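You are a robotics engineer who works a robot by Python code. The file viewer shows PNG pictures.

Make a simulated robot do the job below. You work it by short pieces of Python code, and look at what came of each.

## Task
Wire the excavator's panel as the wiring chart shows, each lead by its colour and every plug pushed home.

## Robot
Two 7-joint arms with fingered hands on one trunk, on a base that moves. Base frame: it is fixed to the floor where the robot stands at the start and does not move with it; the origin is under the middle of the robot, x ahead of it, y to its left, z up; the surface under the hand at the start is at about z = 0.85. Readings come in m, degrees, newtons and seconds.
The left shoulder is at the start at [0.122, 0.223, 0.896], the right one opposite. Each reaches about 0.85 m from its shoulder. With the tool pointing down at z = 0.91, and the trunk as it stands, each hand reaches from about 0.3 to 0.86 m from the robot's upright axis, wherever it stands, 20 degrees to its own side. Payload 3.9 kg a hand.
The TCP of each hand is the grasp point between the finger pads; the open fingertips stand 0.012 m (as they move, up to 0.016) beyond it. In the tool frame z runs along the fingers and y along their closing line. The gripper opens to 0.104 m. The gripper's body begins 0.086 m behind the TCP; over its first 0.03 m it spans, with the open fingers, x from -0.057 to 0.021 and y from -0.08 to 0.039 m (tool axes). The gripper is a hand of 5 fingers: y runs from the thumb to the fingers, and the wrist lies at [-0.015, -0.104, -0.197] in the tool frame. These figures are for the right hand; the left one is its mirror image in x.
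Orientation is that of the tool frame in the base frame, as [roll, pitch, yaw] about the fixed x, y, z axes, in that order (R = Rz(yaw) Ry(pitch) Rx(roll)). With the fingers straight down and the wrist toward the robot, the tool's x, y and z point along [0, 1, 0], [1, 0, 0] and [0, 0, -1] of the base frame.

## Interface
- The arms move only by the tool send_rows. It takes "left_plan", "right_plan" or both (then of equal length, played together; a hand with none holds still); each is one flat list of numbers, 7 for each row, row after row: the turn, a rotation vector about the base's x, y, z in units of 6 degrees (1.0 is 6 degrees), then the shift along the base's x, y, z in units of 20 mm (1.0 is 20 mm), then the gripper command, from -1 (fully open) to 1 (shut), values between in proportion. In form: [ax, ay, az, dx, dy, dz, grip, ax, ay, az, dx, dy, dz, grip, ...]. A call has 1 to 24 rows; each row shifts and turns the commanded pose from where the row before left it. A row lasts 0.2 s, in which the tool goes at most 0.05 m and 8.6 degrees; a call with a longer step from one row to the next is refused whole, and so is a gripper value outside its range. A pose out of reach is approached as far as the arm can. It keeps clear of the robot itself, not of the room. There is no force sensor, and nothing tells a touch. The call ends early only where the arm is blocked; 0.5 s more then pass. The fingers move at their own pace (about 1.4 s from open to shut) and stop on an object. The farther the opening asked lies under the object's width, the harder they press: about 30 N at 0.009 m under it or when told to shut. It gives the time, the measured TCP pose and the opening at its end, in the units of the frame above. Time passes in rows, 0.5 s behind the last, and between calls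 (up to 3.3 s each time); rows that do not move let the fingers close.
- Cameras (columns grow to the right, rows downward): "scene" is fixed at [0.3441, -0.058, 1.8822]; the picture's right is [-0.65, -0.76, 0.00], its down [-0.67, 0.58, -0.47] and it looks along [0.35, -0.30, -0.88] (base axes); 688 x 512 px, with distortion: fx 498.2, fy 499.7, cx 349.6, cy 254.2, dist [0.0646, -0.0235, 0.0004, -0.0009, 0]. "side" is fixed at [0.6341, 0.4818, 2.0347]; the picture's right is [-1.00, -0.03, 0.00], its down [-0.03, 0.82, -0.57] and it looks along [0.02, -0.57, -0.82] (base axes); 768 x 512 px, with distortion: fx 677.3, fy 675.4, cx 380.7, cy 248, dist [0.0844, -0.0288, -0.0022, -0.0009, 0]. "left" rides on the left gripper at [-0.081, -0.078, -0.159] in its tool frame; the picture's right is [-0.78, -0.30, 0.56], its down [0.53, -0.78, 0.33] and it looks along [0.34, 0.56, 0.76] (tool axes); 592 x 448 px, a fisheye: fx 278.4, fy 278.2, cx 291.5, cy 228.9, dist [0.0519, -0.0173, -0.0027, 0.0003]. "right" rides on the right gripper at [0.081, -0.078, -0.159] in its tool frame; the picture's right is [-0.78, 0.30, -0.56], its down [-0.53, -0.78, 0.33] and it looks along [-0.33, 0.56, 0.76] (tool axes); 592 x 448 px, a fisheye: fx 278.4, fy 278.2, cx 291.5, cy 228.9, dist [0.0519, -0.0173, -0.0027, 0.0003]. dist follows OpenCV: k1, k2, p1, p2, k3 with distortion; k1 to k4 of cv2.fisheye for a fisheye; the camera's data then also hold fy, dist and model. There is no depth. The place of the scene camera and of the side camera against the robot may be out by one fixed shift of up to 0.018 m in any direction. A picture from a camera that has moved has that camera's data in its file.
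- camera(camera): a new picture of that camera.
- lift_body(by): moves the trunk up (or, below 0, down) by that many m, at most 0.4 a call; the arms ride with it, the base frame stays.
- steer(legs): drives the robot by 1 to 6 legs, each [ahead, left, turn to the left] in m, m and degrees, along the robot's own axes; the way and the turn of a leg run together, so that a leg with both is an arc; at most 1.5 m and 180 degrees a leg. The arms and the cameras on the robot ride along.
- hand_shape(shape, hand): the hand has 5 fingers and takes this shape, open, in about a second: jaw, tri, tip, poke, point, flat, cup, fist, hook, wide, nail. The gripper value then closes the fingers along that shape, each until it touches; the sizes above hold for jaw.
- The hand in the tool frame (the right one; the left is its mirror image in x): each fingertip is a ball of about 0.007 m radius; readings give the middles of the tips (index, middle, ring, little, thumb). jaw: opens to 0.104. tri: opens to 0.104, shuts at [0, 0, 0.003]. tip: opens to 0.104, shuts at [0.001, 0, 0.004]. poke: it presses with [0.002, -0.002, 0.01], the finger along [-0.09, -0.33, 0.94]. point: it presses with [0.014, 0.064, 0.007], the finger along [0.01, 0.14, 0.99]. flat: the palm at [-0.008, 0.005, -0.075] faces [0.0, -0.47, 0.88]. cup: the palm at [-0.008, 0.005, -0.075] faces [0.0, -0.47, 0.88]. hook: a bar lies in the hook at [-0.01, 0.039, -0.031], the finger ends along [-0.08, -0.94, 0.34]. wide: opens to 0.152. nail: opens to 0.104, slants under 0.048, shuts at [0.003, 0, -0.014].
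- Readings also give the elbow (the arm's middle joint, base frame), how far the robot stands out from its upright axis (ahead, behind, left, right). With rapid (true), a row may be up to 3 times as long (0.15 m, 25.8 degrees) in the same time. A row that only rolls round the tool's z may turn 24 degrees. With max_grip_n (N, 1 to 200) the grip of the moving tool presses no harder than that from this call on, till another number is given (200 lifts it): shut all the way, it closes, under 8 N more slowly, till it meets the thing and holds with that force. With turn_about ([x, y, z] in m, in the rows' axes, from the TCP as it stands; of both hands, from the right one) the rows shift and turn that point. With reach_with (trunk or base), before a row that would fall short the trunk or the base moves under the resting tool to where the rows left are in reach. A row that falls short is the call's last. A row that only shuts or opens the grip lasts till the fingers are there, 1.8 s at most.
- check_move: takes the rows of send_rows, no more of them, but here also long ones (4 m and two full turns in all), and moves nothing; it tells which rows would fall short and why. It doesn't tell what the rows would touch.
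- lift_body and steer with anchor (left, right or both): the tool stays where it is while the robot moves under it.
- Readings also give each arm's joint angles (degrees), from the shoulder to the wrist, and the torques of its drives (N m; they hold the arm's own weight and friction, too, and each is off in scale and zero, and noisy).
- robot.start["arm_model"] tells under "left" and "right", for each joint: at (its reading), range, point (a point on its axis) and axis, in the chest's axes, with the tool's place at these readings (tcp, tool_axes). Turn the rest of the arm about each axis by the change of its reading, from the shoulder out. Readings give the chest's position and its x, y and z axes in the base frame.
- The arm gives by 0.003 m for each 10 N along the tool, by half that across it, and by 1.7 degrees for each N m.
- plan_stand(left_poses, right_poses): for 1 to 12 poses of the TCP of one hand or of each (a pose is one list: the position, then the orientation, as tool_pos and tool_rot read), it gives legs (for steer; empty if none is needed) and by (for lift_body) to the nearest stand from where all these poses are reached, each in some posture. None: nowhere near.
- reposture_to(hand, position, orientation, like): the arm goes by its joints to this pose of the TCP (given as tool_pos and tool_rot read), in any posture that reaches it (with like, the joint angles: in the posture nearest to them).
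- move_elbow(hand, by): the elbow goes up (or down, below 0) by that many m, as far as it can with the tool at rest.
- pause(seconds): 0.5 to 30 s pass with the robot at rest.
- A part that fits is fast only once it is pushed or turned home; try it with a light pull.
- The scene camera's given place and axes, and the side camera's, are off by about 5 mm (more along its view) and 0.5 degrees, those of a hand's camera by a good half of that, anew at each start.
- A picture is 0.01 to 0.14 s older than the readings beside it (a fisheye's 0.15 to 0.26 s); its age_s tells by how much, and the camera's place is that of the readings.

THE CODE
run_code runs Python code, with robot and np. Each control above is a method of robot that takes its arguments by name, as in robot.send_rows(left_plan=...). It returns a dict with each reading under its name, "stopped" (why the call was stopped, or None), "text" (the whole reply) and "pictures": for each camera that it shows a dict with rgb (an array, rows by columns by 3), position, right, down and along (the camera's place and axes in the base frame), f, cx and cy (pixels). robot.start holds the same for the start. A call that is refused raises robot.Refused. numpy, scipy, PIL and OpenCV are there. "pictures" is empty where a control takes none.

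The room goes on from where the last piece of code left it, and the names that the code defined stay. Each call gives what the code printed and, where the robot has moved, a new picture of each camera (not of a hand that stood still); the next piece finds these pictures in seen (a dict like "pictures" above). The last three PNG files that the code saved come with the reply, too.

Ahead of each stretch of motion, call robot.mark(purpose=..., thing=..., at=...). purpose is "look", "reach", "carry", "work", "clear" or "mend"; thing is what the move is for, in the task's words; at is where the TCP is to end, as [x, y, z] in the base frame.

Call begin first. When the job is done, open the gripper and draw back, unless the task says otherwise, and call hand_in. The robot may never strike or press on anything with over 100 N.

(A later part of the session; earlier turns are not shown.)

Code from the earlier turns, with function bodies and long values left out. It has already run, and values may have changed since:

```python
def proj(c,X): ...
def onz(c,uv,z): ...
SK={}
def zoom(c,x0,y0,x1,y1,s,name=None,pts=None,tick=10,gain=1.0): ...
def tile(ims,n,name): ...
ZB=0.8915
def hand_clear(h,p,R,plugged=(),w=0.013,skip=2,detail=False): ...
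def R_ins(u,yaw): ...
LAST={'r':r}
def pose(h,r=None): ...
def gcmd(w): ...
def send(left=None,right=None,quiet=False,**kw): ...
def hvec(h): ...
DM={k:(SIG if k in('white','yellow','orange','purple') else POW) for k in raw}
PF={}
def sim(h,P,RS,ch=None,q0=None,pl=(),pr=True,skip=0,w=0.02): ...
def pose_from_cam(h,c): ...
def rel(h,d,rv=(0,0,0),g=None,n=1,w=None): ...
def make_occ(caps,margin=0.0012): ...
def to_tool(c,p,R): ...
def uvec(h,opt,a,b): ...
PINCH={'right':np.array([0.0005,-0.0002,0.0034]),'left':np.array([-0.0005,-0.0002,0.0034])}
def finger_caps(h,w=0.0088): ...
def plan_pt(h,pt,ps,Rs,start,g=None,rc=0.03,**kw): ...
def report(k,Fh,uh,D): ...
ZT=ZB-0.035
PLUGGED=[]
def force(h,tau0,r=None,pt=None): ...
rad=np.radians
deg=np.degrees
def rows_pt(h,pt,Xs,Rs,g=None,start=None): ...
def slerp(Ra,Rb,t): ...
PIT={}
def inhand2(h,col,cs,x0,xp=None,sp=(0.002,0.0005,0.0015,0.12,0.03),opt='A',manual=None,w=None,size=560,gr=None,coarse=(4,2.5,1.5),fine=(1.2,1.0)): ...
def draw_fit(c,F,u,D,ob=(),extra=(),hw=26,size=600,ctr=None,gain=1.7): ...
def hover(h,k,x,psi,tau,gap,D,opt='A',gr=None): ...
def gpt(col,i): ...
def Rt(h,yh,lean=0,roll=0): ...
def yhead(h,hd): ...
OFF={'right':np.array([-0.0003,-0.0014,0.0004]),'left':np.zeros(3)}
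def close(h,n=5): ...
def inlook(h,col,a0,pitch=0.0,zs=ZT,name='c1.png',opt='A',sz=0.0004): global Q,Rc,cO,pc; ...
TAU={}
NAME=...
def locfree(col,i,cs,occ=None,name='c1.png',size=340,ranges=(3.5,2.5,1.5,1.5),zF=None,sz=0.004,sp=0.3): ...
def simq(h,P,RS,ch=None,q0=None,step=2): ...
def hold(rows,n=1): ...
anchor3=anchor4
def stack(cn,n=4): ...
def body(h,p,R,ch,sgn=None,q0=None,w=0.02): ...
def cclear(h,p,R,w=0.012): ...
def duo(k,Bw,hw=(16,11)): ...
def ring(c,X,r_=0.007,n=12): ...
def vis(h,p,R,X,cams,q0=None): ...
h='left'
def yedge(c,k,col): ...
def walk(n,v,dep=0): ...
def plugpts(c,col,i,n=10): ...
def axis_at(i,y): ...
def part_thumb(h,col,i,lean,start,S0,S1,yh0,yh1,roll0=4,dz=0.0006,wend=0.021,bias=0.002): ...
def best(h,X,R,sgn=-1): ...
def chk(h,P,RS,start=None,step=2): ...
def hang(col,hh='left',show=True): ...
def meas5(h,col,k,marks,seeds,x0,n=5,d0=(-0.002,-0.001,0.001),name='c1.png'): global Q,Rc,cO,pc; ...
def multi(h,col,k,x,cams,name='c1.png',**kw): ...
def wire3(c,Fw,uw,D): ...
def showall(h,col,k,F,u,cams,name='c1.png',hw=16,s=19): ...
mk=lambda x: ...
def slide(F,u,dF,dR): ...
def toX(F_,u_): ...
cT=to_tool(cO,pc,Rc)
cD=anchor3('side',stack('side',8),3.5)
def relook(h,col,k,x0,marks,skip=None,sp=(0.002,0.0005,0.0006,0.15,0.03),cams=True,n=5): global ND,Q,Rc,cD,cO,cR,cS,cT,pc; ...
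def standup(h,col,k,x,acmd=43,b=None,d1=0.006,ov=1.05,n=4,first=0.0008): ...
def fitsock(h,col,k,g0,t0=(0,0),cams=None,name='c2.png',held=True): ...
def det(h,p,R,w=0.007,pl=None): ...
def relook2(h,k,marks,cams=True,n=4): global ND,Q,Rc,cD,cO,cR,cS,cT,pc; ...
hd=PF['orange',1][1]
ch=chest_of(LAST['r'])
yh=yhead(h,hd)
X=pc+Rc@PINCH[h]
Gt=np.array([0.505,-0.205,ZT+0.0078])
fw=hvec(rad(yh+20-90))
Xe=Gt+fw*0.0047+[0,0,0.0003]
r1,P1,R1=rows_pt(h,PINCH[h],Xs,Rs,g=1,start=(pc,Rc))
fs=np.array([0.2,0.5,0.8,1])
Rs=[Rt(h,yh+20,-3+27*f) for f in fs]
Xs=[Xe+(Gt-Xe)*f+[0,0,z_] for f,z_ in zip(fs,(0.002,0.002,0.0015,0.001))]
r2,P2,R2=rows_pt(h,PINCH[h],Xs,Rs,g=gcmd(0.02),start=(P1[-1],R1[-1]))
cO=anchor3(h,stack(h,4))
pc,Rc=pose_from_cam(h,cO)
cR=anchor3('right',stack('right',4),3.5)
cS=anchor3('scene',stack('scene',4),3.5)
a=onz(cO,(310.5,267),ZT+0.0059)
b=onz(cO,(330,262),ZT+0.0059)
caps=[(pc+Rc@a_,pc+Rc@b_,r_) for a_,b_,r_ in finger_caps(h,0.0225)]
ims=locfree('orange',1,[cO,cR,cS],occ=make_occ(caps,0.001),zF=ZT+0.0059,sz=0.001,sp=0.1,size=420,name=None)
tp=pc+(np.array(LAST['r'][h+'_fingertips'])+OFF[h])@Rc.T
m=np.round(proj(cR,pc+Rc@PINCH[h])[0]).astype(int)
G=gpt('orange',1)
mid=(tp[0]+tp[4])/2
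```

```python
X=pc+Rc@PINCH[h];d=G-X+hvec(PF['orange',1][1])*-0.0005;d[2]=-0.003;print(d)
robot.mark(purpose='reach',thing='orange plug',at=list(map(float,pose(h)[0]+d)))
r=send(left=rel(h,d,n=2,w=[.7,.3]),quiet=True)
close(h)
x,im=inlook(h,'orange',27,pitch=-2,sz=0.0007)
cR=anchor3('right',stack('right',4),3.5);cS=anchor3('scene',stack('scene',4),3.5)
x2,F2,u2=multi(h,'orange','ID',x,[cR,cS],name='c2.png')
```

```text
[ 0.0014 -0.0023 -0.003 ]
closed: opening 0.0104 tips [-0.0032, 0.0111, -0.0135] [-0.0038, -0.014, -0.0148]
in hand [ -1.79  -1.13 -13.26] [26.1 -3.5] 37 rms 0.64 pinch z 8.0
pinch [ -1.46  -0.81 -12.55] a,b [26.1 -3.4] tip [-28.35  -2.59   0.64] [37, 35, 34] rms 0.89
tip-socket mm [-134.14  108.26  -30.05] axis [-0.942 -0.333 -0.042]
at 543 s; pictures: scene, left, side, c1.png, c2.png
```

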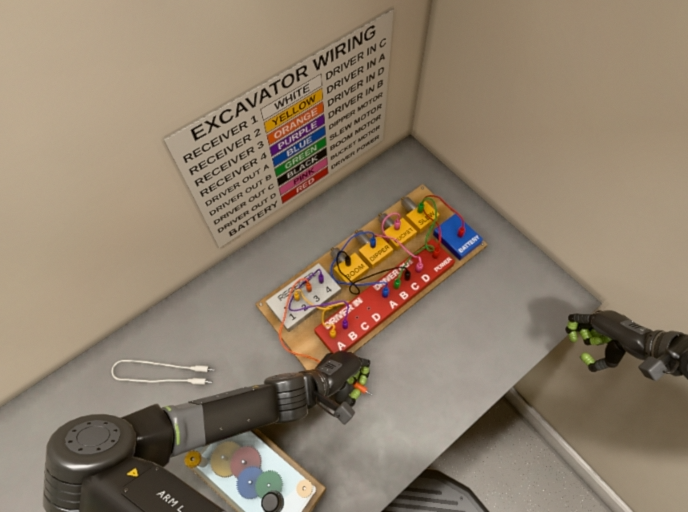

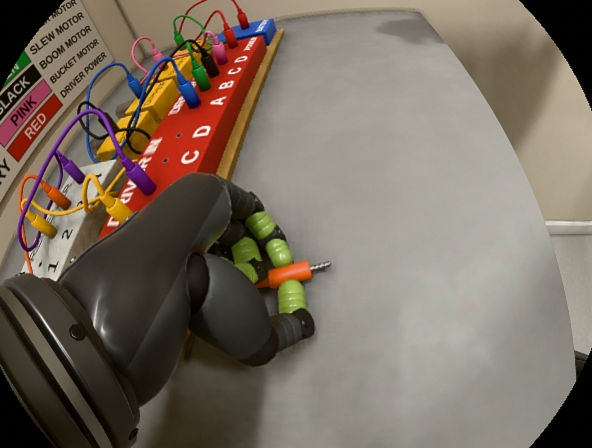

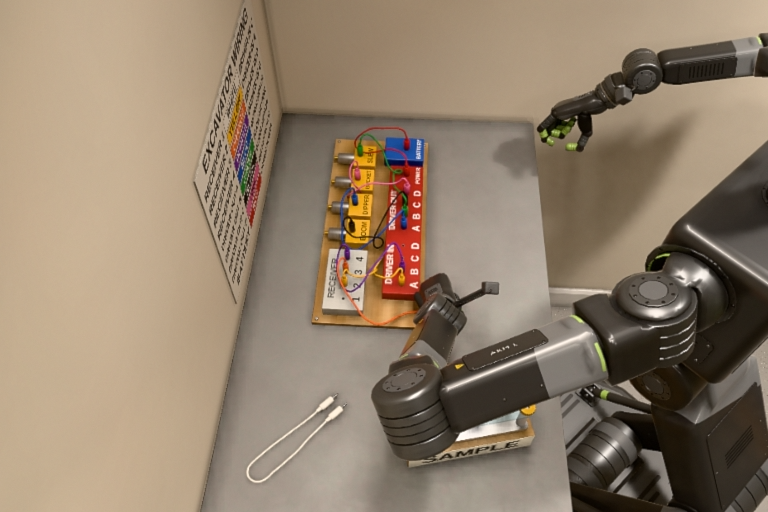

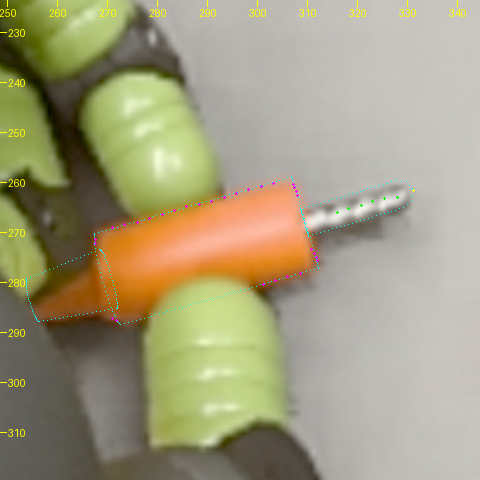

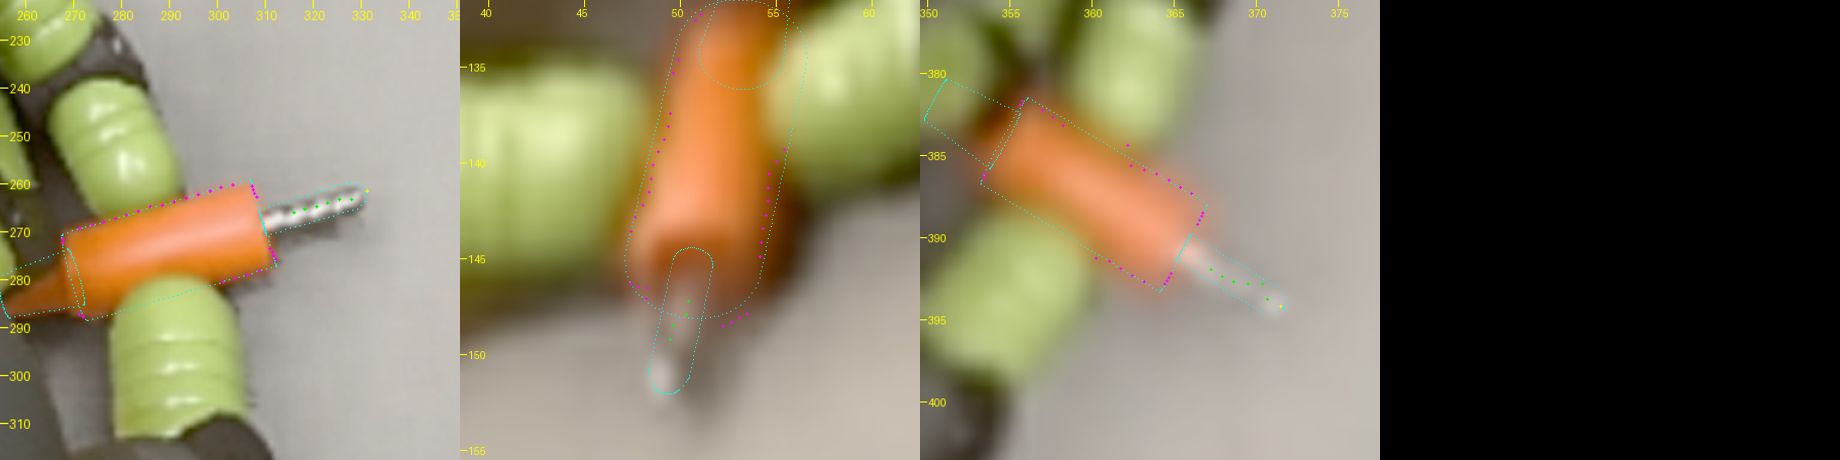

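```python
XPL=x2.copy();st=(pc,Rc);X0=pc+Rc@PINCH[h]
Xs=[X0+[0,0,d] for d in(0.006,0.014,0.026)];r1,P1,R1=rows_pt(h,PINCH[h],Xs,[Rc]*3,g=1,start=st)
xq=XPL.copy();xq[3]=rad(24);xq[4]=rad(-2.5)
ph,Rh=hover(h,'ID',xq,-100,41-24,0.013,DM['orange']);Hh=ph+Rh@PINCH[h];print(Hh)
pts=[np.array(a) for a in((0.525,-0.195,0.97),(0.565,-0.19,1.085),(0.62,-0.27,1.11),(0.63,-0.345,1.07),(0.622,-0.335,1.0))]
r2,P2,R2=plan_pt(h,PINCH[h],pts,[slerp(Rc,Rh,f) for f in(0.12,0.35,0.6,0.88,1)],(P1[-1],R1[-1]),g=1,v=0.035,w=7,e0=1.0,e1=3,rc=0.05)
q=sim(h,P2,R2,pl=PLUGGED,w=0.01);simq(h,P2,R2);chk(h,list(P1)+list(P2),list(R1)+list(R2),start=st)
print([min(cclear(h,p,R).values()) for p,R in zip(P2,R2)],[round(np.linalg.norm(p+R@PINCH[h]-SK['R3']-[0,0,0.037]),3) for p,R in zip(P2,R2)])
```

```text
[ 0.6233 -0.3247  0.928 ]
left 16 rows; joint margin [22 18 14 12 10 10 12 15 18 21 23 24 25 26 26 26] 
 arm [ 64  93 121 147 169 190 188 178 170 160 147 131 109  88  77  73] 
 hand [ 28  52  74 103 122 144 161 169 172 169 162 150 124  95  78  72] 
 q end [ 53.  51. -70. 118.  12. -60.   8.]
0 [  78   72 -117  122   43  -19   61] m 22 dq 13
2 [  82   79 -109  130   57  -30   44] m 14 dq 8
4 [ 77  83 -89 134  65 -43  32] m 10 dq 12
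6 [ 69  79 -67 132  69 -55  23] m 12 dq 9
8 [ 71  68 -66 126  60 -62  17] m 18 dq 5
10 [ 70  59 -68 121  45 -64  12] m 23 dq 8
12 [ 63  52 -69 119  27 -63   8] m 25 dq 10
14 [ 54  51 -70 118  13 -60   8] m 26 dq 5
15 [ 53  51 -70 118  12 -60   8] m 26 dq 2
every row is in reach
left fingertips at the last pose, as now bent (base frame): [[0.621, -0.346, 0.995], [0.607, -0.328, 1.025], [0.612, -0.325, 1.043], [0.615, -0.323, 1.055], [0.625, -0.322, 0.995]]
[41, 45, 64, 88, 109, 125, 132, 133, 132, 125, 118, 105, 83, 57, 41, 36] [np.float64(0.225), np.float64(0.219), np.float64(0.217), np.float64(0.218), np.float64(0.223), np.float64(0.229), np.float64(0.23), np.float64(0.224), np.float64(0.217), np.float64(0.211), np.float64(0.205), np.float64(0.198), np.float64(0.185), np.float64(0.168), np.float64(0.159), np.float64(0.156)]
at 543 s; pictures: scene, side
```

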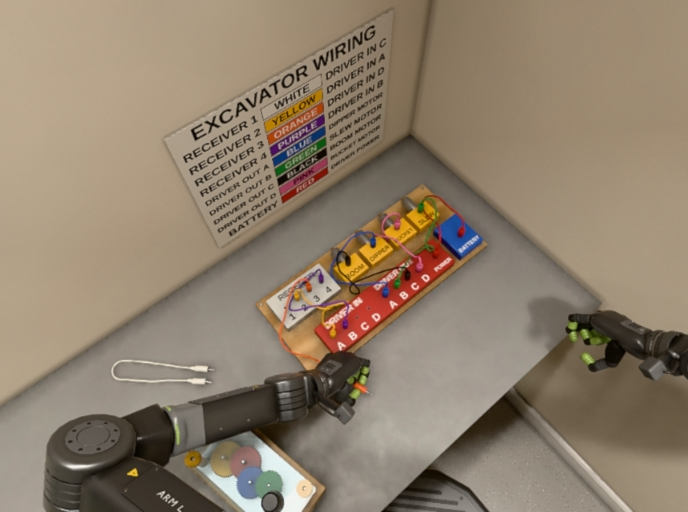

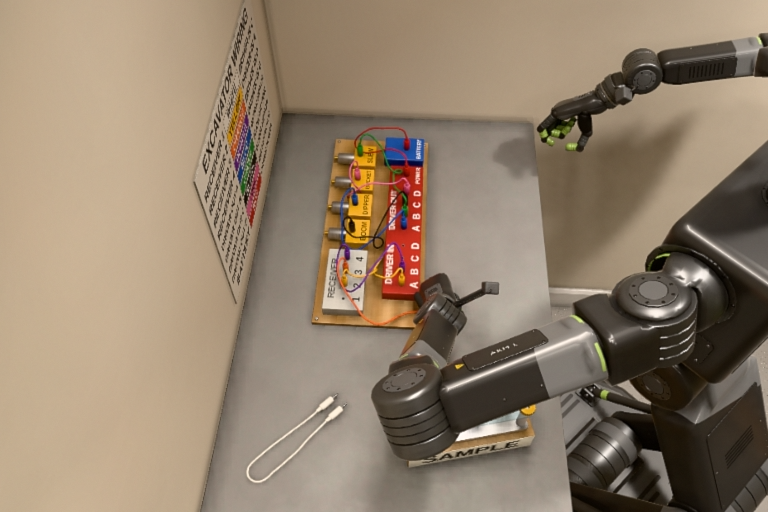

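```python
pts=[np.array(a) for a in((0.525,-0.19,0.98),(0.57,-0.185,1.13),(0.625,-0.27,1.18),(0.635,-0.355,1.11),(0.623,-0.337,1.0))]
r2,P2,R2=plan_pt(h,PINCH[h],pts,[slerp(Rc,Rh,f) for f in(0.1,0.3,0.55,0.85,1)],(P1[-1],R1[-1]),g=1,v=0.035,w=7,e0=1.0,e1=3,rc=0.05)
q=sim(h,P2,R2,pl=PLUGGED,w=0.01);print(max(np.linalg.norm(p+R@PINCH[h]-SK['R3']-[0,0,0.037]) for p,R in zip(P2,R2)))
robot.mark(purpose='carry',thing='orange plug to DRIVER IN D',at=list(map(float,P2[-1])))
r=send(left=r1,quiet=True);print(r['left_opening'])
if r['left_opening']>0.0055: r=send(left=r2,max_grip_n=8)
cR=anchor3('right',stack('right',4),3.5);zoom(cR,40,0,240,120,7,'c1.png',tick=20)
```

```text
left 19 rows; joint margin [21 13 12 11 11 10 11 13 16 20 24 26 26 27 27 26 26 26 26] 
 arm [ 67  98 127 154 177 201 204 205 209 212 213 212 211 209 205 199 188 172 166] 
 hand [ 28  53  75 103 127 152 177 203 220 232 236 227 211 188 157 122  94  77  72] 
 q end [  91.   49. -117.  118.    9.  -55.   39.]
0.27021450065167735
0.0073
t 548.9 stopped: None chest [0.1124, -0.0805, 1.257] base [0.1312, -0.1003, -45.7]
left [0.6357, -0.3412, 0.9862] [176.2, -48.5, -6.7] open 0.006 
   q [89.4, 49.2, -115.5, 117.9, 8.5, -55.0, 37.9] elbow [0.6291, 0.0462, 1.2458] 
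   tips [-0.0025, 0.0085, -0.0132] [-0.0033, -0.0131, -0.015] tau [13.95, 1.14, 6.61, 1.55, -0.65, -0.08, 0.07]
(with 274 edges)
at 549 s; pictures: scene, left, side, c1.png
```

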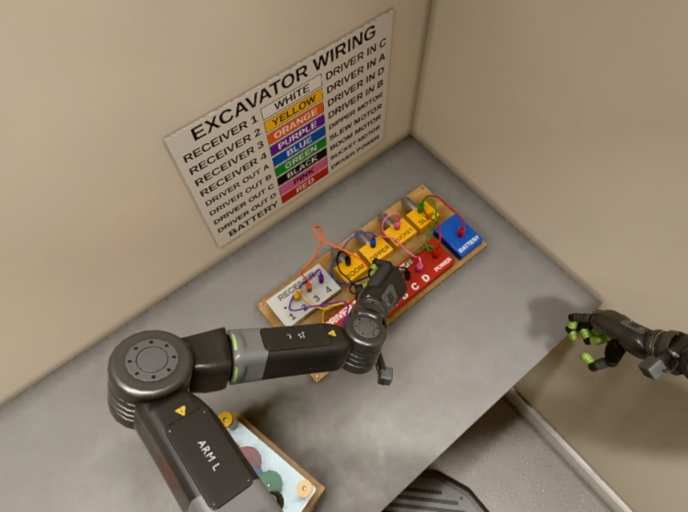

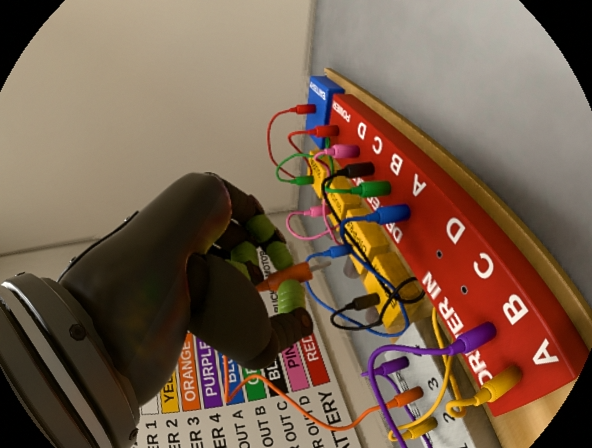

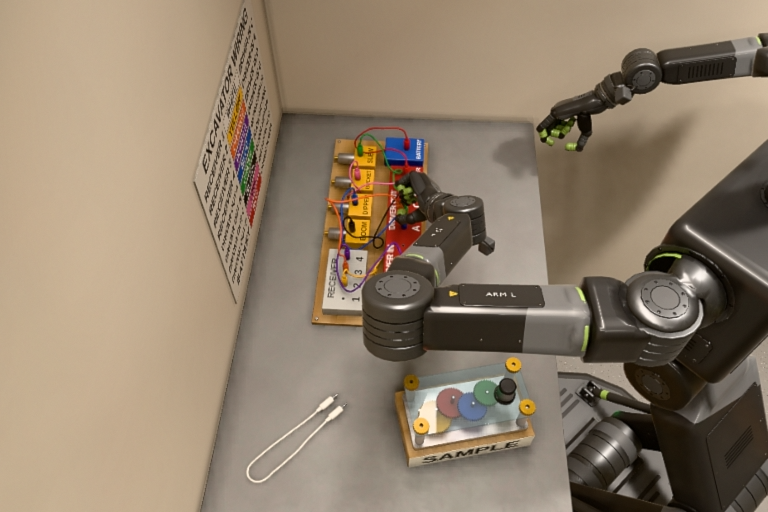

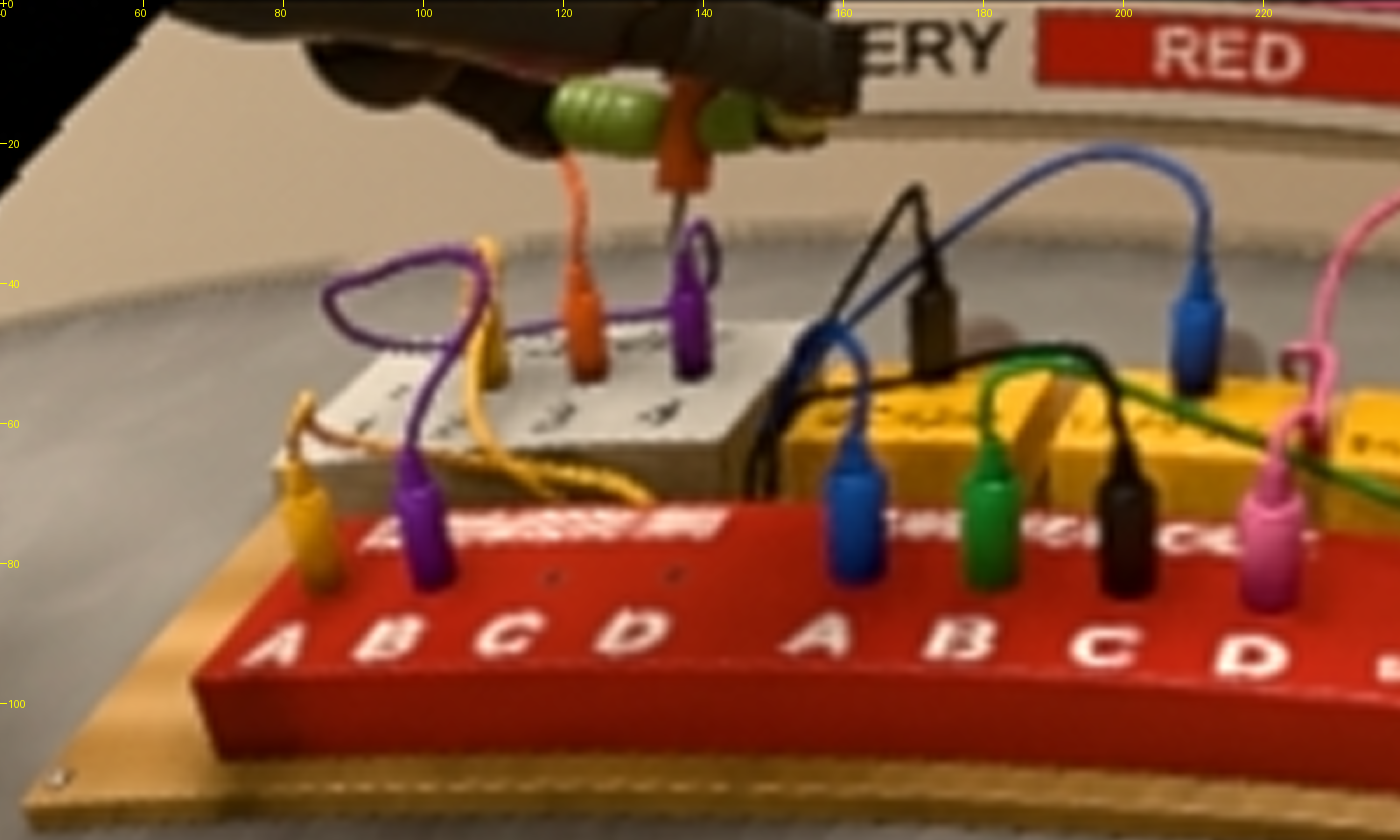

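```python
ND=np.array([-0.002,-0.001,0.001,0,0,0]);D=DM['orange']
relook2(h,'ID',('IC','ID'))
x,F,u,OB=inhand2(h,'orange',[cT],XPL,XPL,(0.002,0.001,0.001,0.15,0.05),'A');report('ID',F,u,D)
def multi(h,col,k,x,cams,name='c1.png',sp=(0.003,0.001,0.002,0.3,0.08),**kw):
    D=DM[col];cs=[to_tool(c,pc,Rc) for c in [cO]+list(cams)]
    x2,F2,u2,OB=inhand2(h,col,cs,x,x,sp,'A',coarse=(2.5,1.5),fine=(1.5,1.2,1.0),**kw);report(k,F2,u2,D)
    ims=[draw_fit(c,F2,u2,D,ob,[Rc.T@(SK[k]-pc)],hw=30,ctr=F2-u2*0.002,gain=1.6,size=460).resize((460,460)) for c,ob in zip(cs,OB)];tile(ims,4,name);return x2,F2,u2
x2,F2,u2=multi(h,'orange','ID',x,[cR])
showall(h,'orange','ID',F2,u2,[cR,cD,cS],name='c2.png',hw=18,s=16)
```

```text
143 edges [] nudge [14.7  2.8 14.7  5.9 -3.1 -0.9] sd [0.4 0.6 1.  1.9 2.7 1.6] manual res [[-6.0, 4.3], [2.3, -0.2]]
(with 273 edges) pinch [ -0.94  -2.31 -12.24] a,b [26.7  0.1] tip [-27.73  -2.27   1.26] [36] rms 0.60
tip-socket mm [16.34 -9.84 94.78] axis [-0.254  0.004 -0.967]
pinch [ -1.27  -2.98 -13.6 ] a,b [31.   2.4] tip [-26.97  -1.75   1.83] [36, 21] rms 0.75
tip-socket mm [ 17.18 -10.5   94.99] axis [-0.189 -0.048 -0.981]
at 549 s; pictures: c1.png, c2.png
```

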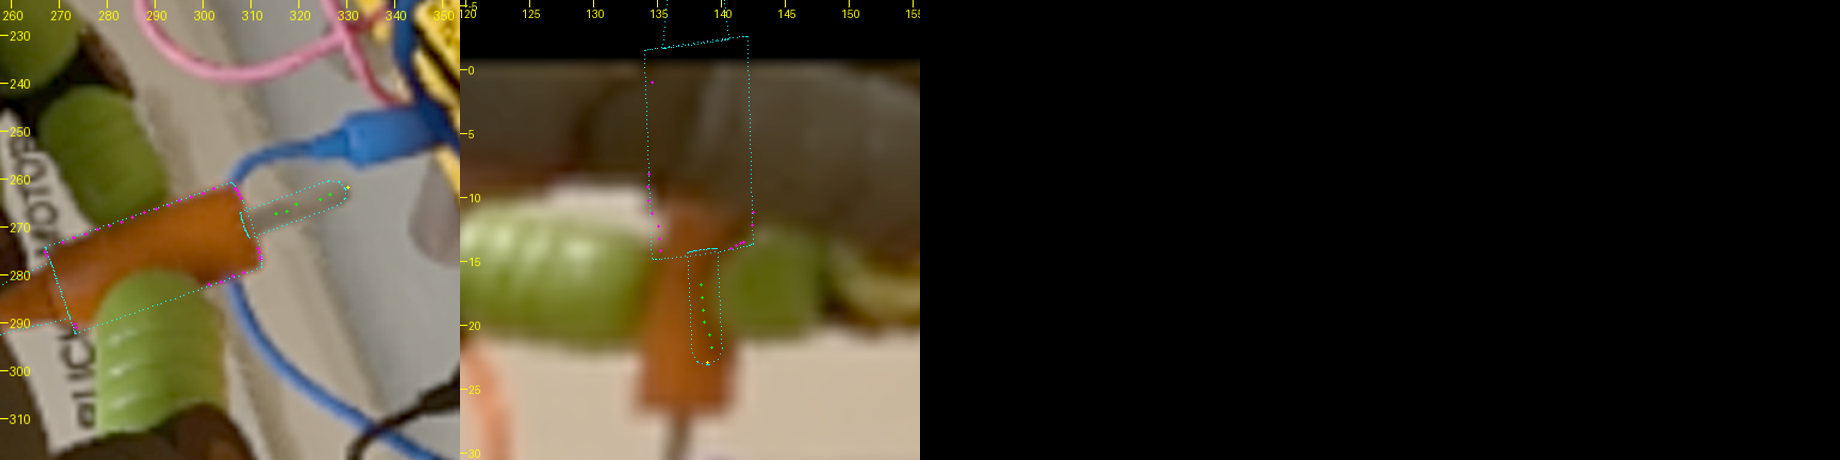

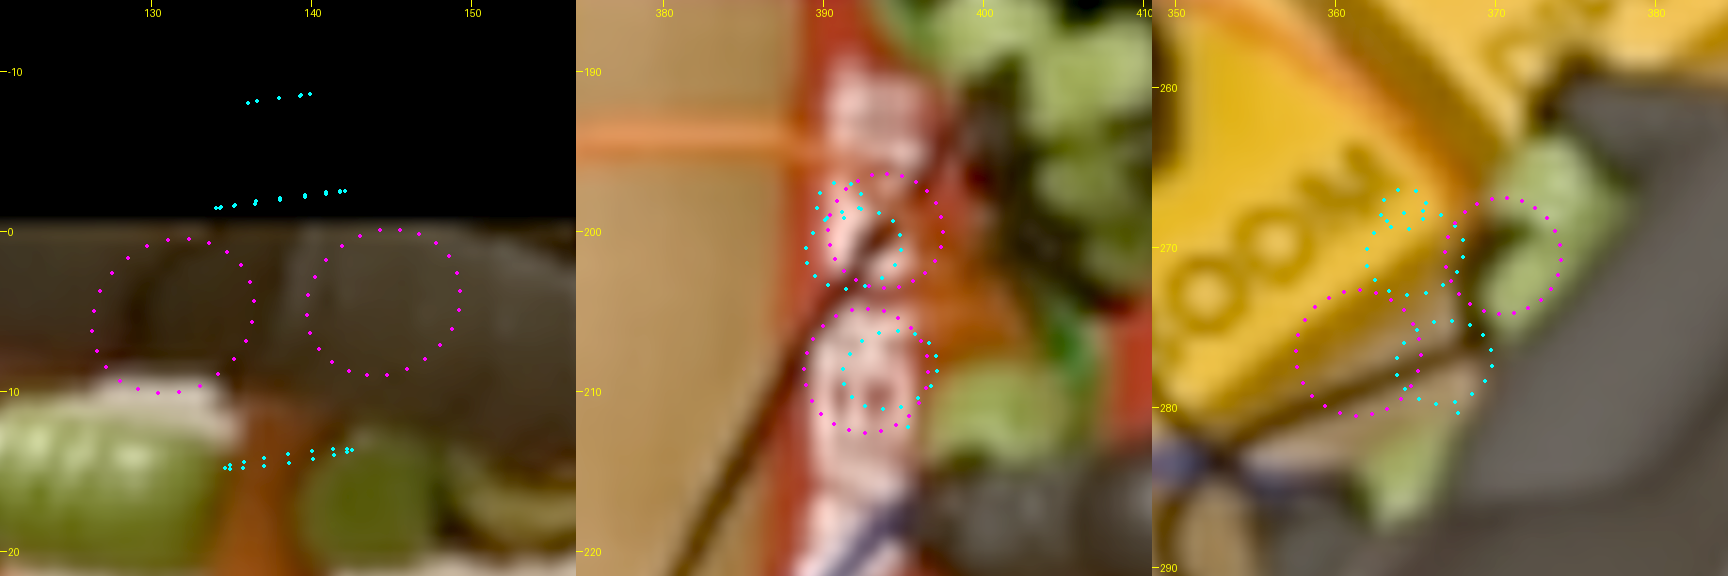

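```python
Q={h:stack(h,5)};cO=anchor3(h,Q[h]);pc,Rc=pose_from_cam(h,cO);cT=to_tool(cO,pc,Rc);ND=cO['nudge'].copy();print(np.round(ND*1000,1),list(cO['obs']))
x,F,u,OB=inhand2(h,'orange',[cT],XPL,XPL,(0.002,0.001,0.001,0.15,0.05),'A');report('ID',F,u,D)
x2,F2,u2=multi(h,'orange','ID',x,[cR])
showall(h,'orange','ID',F2,u2,[cR,cD,cS],name='c2.png',hw=20,s=15)
```

```text
[-1.3  0.1 -0.9  0.3 -2.6 -2.2] ['lR2', 'lR3', 'lIB', 'sIC', 'lIC', 'tIC', 'sID', 'lID', 'tID', 'lOA', 'lOB', 'lOC', 'lOD', 'l0PW', 'l1PW', 'l1BAT', 'l1SLEW']
pinch [ -0.94  -2.29 -12.21] a,b [26.8  0.1] tip [-27.72  -2.25   1.32] [36] rms 0.60
tip-socket mm [  0.26 -13.04  79.66] axis [-0.254 -0.001 -0.967]
pinch [ -0.4   -1.7  -11.13] a,b [19.2 -3.5] tip [-28.68  -3.52  -1.29] [36, 33] rms 0.61
tip-socket mm [ -2.08 -11.31  80.6 ] axis [-0.366  0.083 -0.927]
at 549 s; pictures: c1.png, c2.png
```

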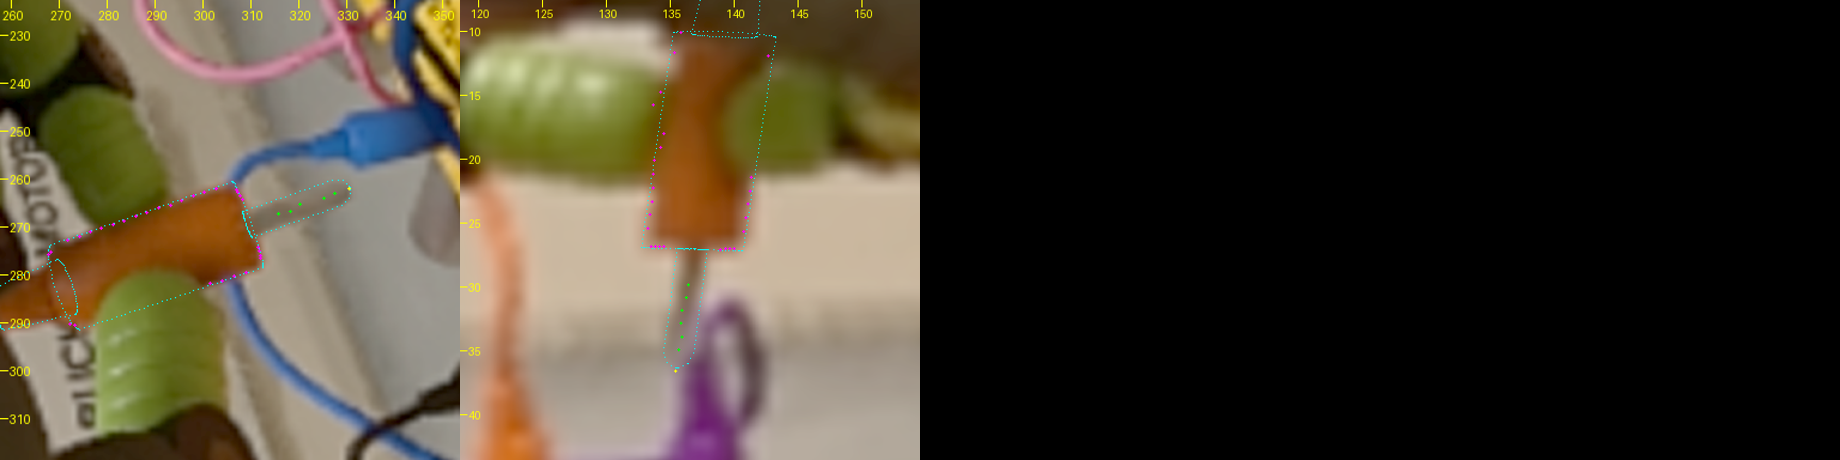

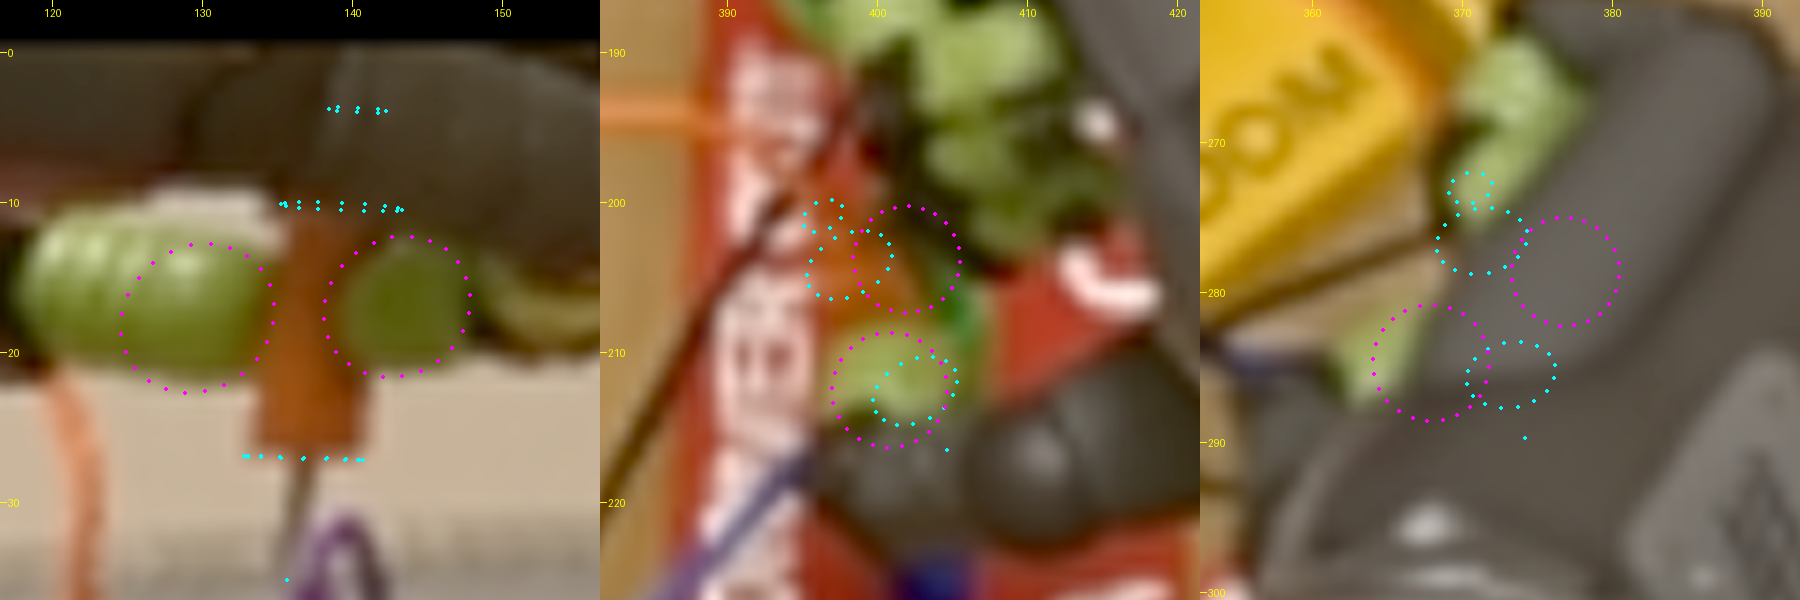

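```python
XPL=x2.copy();xq=XPL.copy();xq[4]=rad(-3)
for psi in(-95,-100,-105,-110,-115):
    ph,Rh=hover(h,'ID',xq,psi,39-deg(xq[3]),0.001,D);R_=R_ins(uvec(h,'A',rad(42),rad(-3)),psi);ps=SK['ID']+[0,0,0.0125]-R_@XPL[:3]
    print(psi,det(h,ph,Rh),{k:v for k,v in cclear(h,ph,Rh,0.008).items() if v<20},'|',det(h,ps,R_),{k:v for k,v in cclear(h,ps,R_,0.008).items() if v<20},np.round(ph+Rh@np.array([-0.081,-0.078,-0.159]),3),vis(h,ph,Rh,SK['ID']+[0,0,0.003],[cR]))
```

```text
-95 {'OA': (6.8, 2)} {'blue': 8, 'purple': 10} | {'OA': (8.2, 2), 'blocks0': 6.3, 'blocks1': 6.2, 'blocks6': 7.6} {'blue': 14, 'purple': 19} [ 0.468 -0.233  0.942] [20]
-100 {'OA': (7.4, 2)} {'blue': 9, 'purple': 7} | {'OA': (10.4, 2), 'blocks0': 6.3, 'blocks1': 6.2, 'blocks6': 7.6} {'blue': 16, 'purple': 15} [ 0.477 -0.221  0.942] [20]
-105 {'OA': (8.5, 2)} {'blue': 10, 'purple': 3} | {'IB': (9.6, 7), 'blocks0': 6.3, 'blocks1': 6.2, 'blocks6': 7.6} {'blue': 17, 'purple': 11} [ 0.486 -0.209  0.942] [19]
-110 {'IB': (11.0, 7), 'OA': (10.0, 2)} {'blue': 11, 'purple': 0} | {'IB': (6.5, 7), 'blocks0': 6.3, 'blocks1': 6.2, 'blocks6': 7.6} {'blue': 19, 'purple': 8} [ 0.497 -0.198  0.942] [18]
-115 {'IB': (10.5, 7), 'OA': (11.8, 2)} {'blue': 13, 'purple': -2} | {'IB': (3.5, 7), 'blocks0': 6.3, 'blocks1': 6.2, 'blocks6': 7.6} {'purple': 5} [ 0.508 -0.188  0.942] [16]
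at 549 s; pictures: none, as the robot has not moved
```

```python
ph,Rh=hover(h,'ID',xq,-99,39-deg(xq[3]),0.006,D);Hh=ph+Rh@PINCH[h];print(Hh)
r5,P5,R5=plan_pt(h,PINCH[h],[Hh+[0,0,0.04],Hh],[Rh]*2,(pc,Rc),g=1,v=0.022,w=7,e0=1.5,e1=3,rc=0.03)
print([min(cclear(h,p,R).values()) for p,R in zip(P5,R5)])
robot.mark(purpose='carry',thing='orange plug to DRIVER IN D',at=list(map(float,P5[-1])))
r=send(left=hold(r5),quiet=True);print(r['left_opening'],r['left_fingertips'][0],r['left_fingertips'][4])
def look3(h,k,n=5,skip=None):
    global Q,cO,pc,Rc,cT,cR,ND
    Q={h:stack(h,n)};cO=anchor3(h,Q[h],skip=(k,));pc,Rc=pose_from_cam(h,cO);cT=to_tool(cO,pc,Rc);ND=cO['nudge'].copy();print(np.round(ND*1000,1),np.round(cO['sd']*1000,1),list(cO['obs']));cR=anchor3('right',stack('right',n),3.5,skip=(k,))
look3(h,'ID')
x2,F2,u2=multi(h,'orange','ID',XPL,[cR]);Bw=pc+Rc@(F2+u2*(D['Lp']-D['rp']));cX=cR;tile(duo('ID',Bw),2,'c2.png')
```

```text
[ 0.6228 -0.3254  0.9206]
[27, 10, 3, 7, 7, 7]
0.006 [-0.0025, 0.0085, -0.0132] [-0.0033, -0.0131, -0.015]
[-1.6  0.  -0.2 -0.7 -0.4 -0.7] [0.2 0.2 0.2 0.6 1.3 1.2] ['lIA', 'lIB', 'lIC', 'tIC', 'lID', 'tID', 'lOA', 'lOB', 'lOC', 'lOD', 'l0PW', 'l0BAT', 'l1BAT']
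(with 256 edges) pinch [ -0.17  -1.62 -10.69] a,b [20.4 -3. ] tip [-28.26  -3.21  -0.26] [37, 18] rms 0.59
tip-socket mm [ 2.1  -1.08  7.32] axis [-0.316  0.058 -0.947]
[328.  263.2] [342.7 259.1]
[136.3  76.2] [135.9  81.7]
at 551 s; pictures: scene, left, side, c1.png, c2.png
```

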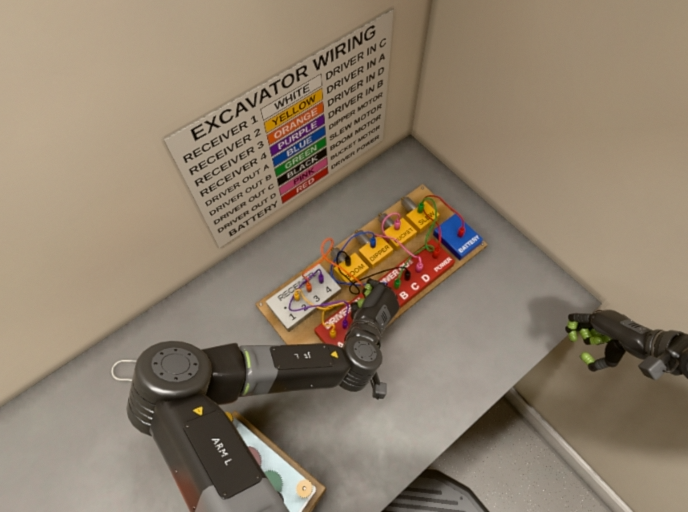

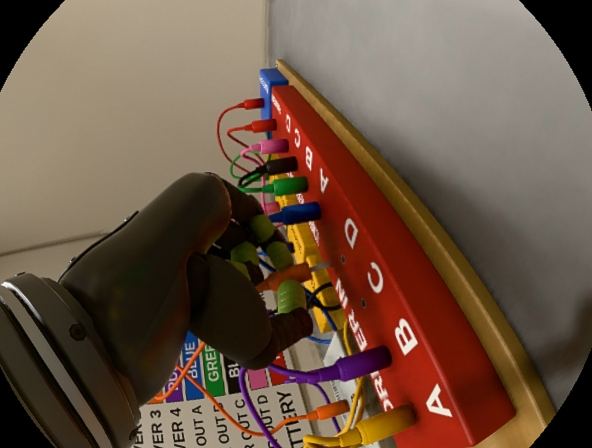

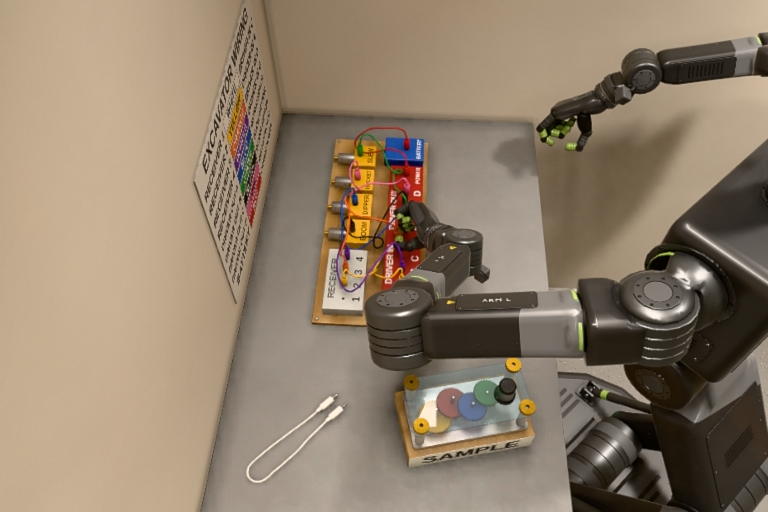

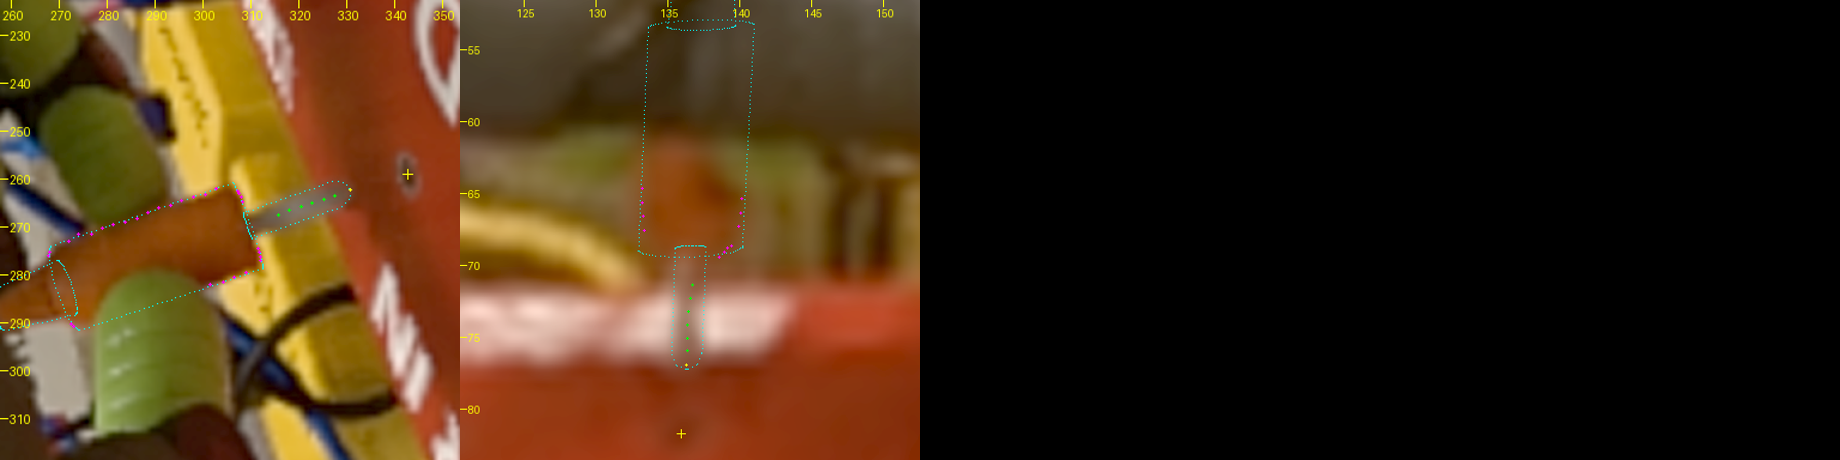

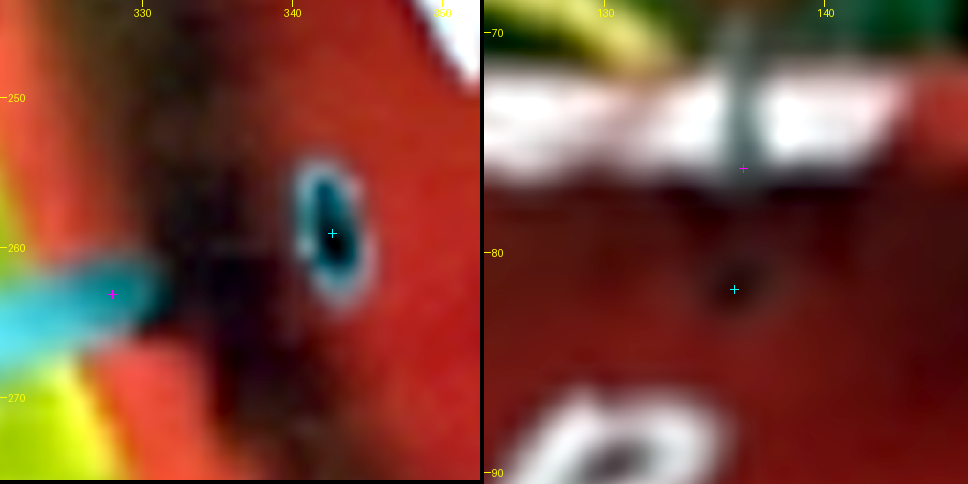

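```python
def setin(h,col,k,F,u,depth=0.0016):
    D=DM[col];B=F+u*(D['Lp']-D['rp']);S=SK[k];b0=pc+Rc@B;e=(S-b0)*[1,1,0];lead=e/max(1e-6,np.linalg.norm(e))*min(0.0004,np.linalg.norm(e)*0.3)
    pts=([S+lead+[0,0,D['rp']+0.002]] if b0[2]-ZB>D['rp']+0.003 else [S+lead+[0,0,max(D['rp']+0.0005,b0[2]-ZB-0.001)]])+[S+lead+[0,0,0.0009],S+lead*0.5+[0,0,-depth]]
    rows,P,RS=rows_pt(h,B,pts,[Rc]*3,start=(pc,Rc));TAU[h]=np.array(LAST['r'][h+'_joint torques'])
    robot.mark(purpose='work',thing='%s plug into %s'%(col,NAME[k]),at=list(map(float,P[-1])))
    r=send(**{h:hold(rows)},quiet=True);print(force(h,TAU[h])[0],r[h+'_opening'])
XPL=x2.copy();setin(h,'orange','ID',F2,u2)
look3(h,'ID')
x2,F2,u2=multi(h,'orange','ID',XPL,[cR],sp=(0.002,0.0006,0.001,0.15,0.04));Bw=pc+Rc@(F2+u2*(D['Lp']-D['rp']));cX=cR;tile(duo('ID',Bw),2,'c2.png')
```

```text
[ 1.3 -2.5  1.2] 0.0065
[-1.3 -0.6 -0.3 -0.6 -0.5 -0.6] [0.3 0.2 0.2 0.6 1.3 1.4] ['lIA', 'lIB', 'lIC', 'tIC', 'lID', 'tID', 'lOA', 'lOB', 'lOC', 'l0PW', 'l1PW', 'l0BAT', 'l1BAT']
(with 251 edges) pinch [  1.6   -0.98 -10.39] a,b [16.5 -4.2] tip [-27.08  -3.16  -1.89] [35, 21] rms 0.66
tip-socket mm [-2.17  1.12 -0.86] axis [-0.374  0.088 -0.923]
[325.3 263.4] [325.6 263.5]
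[134.9  81.8] [135.8  81.8]
at 552 s; pictures: scene, left, side, c1.png, c2.png
```

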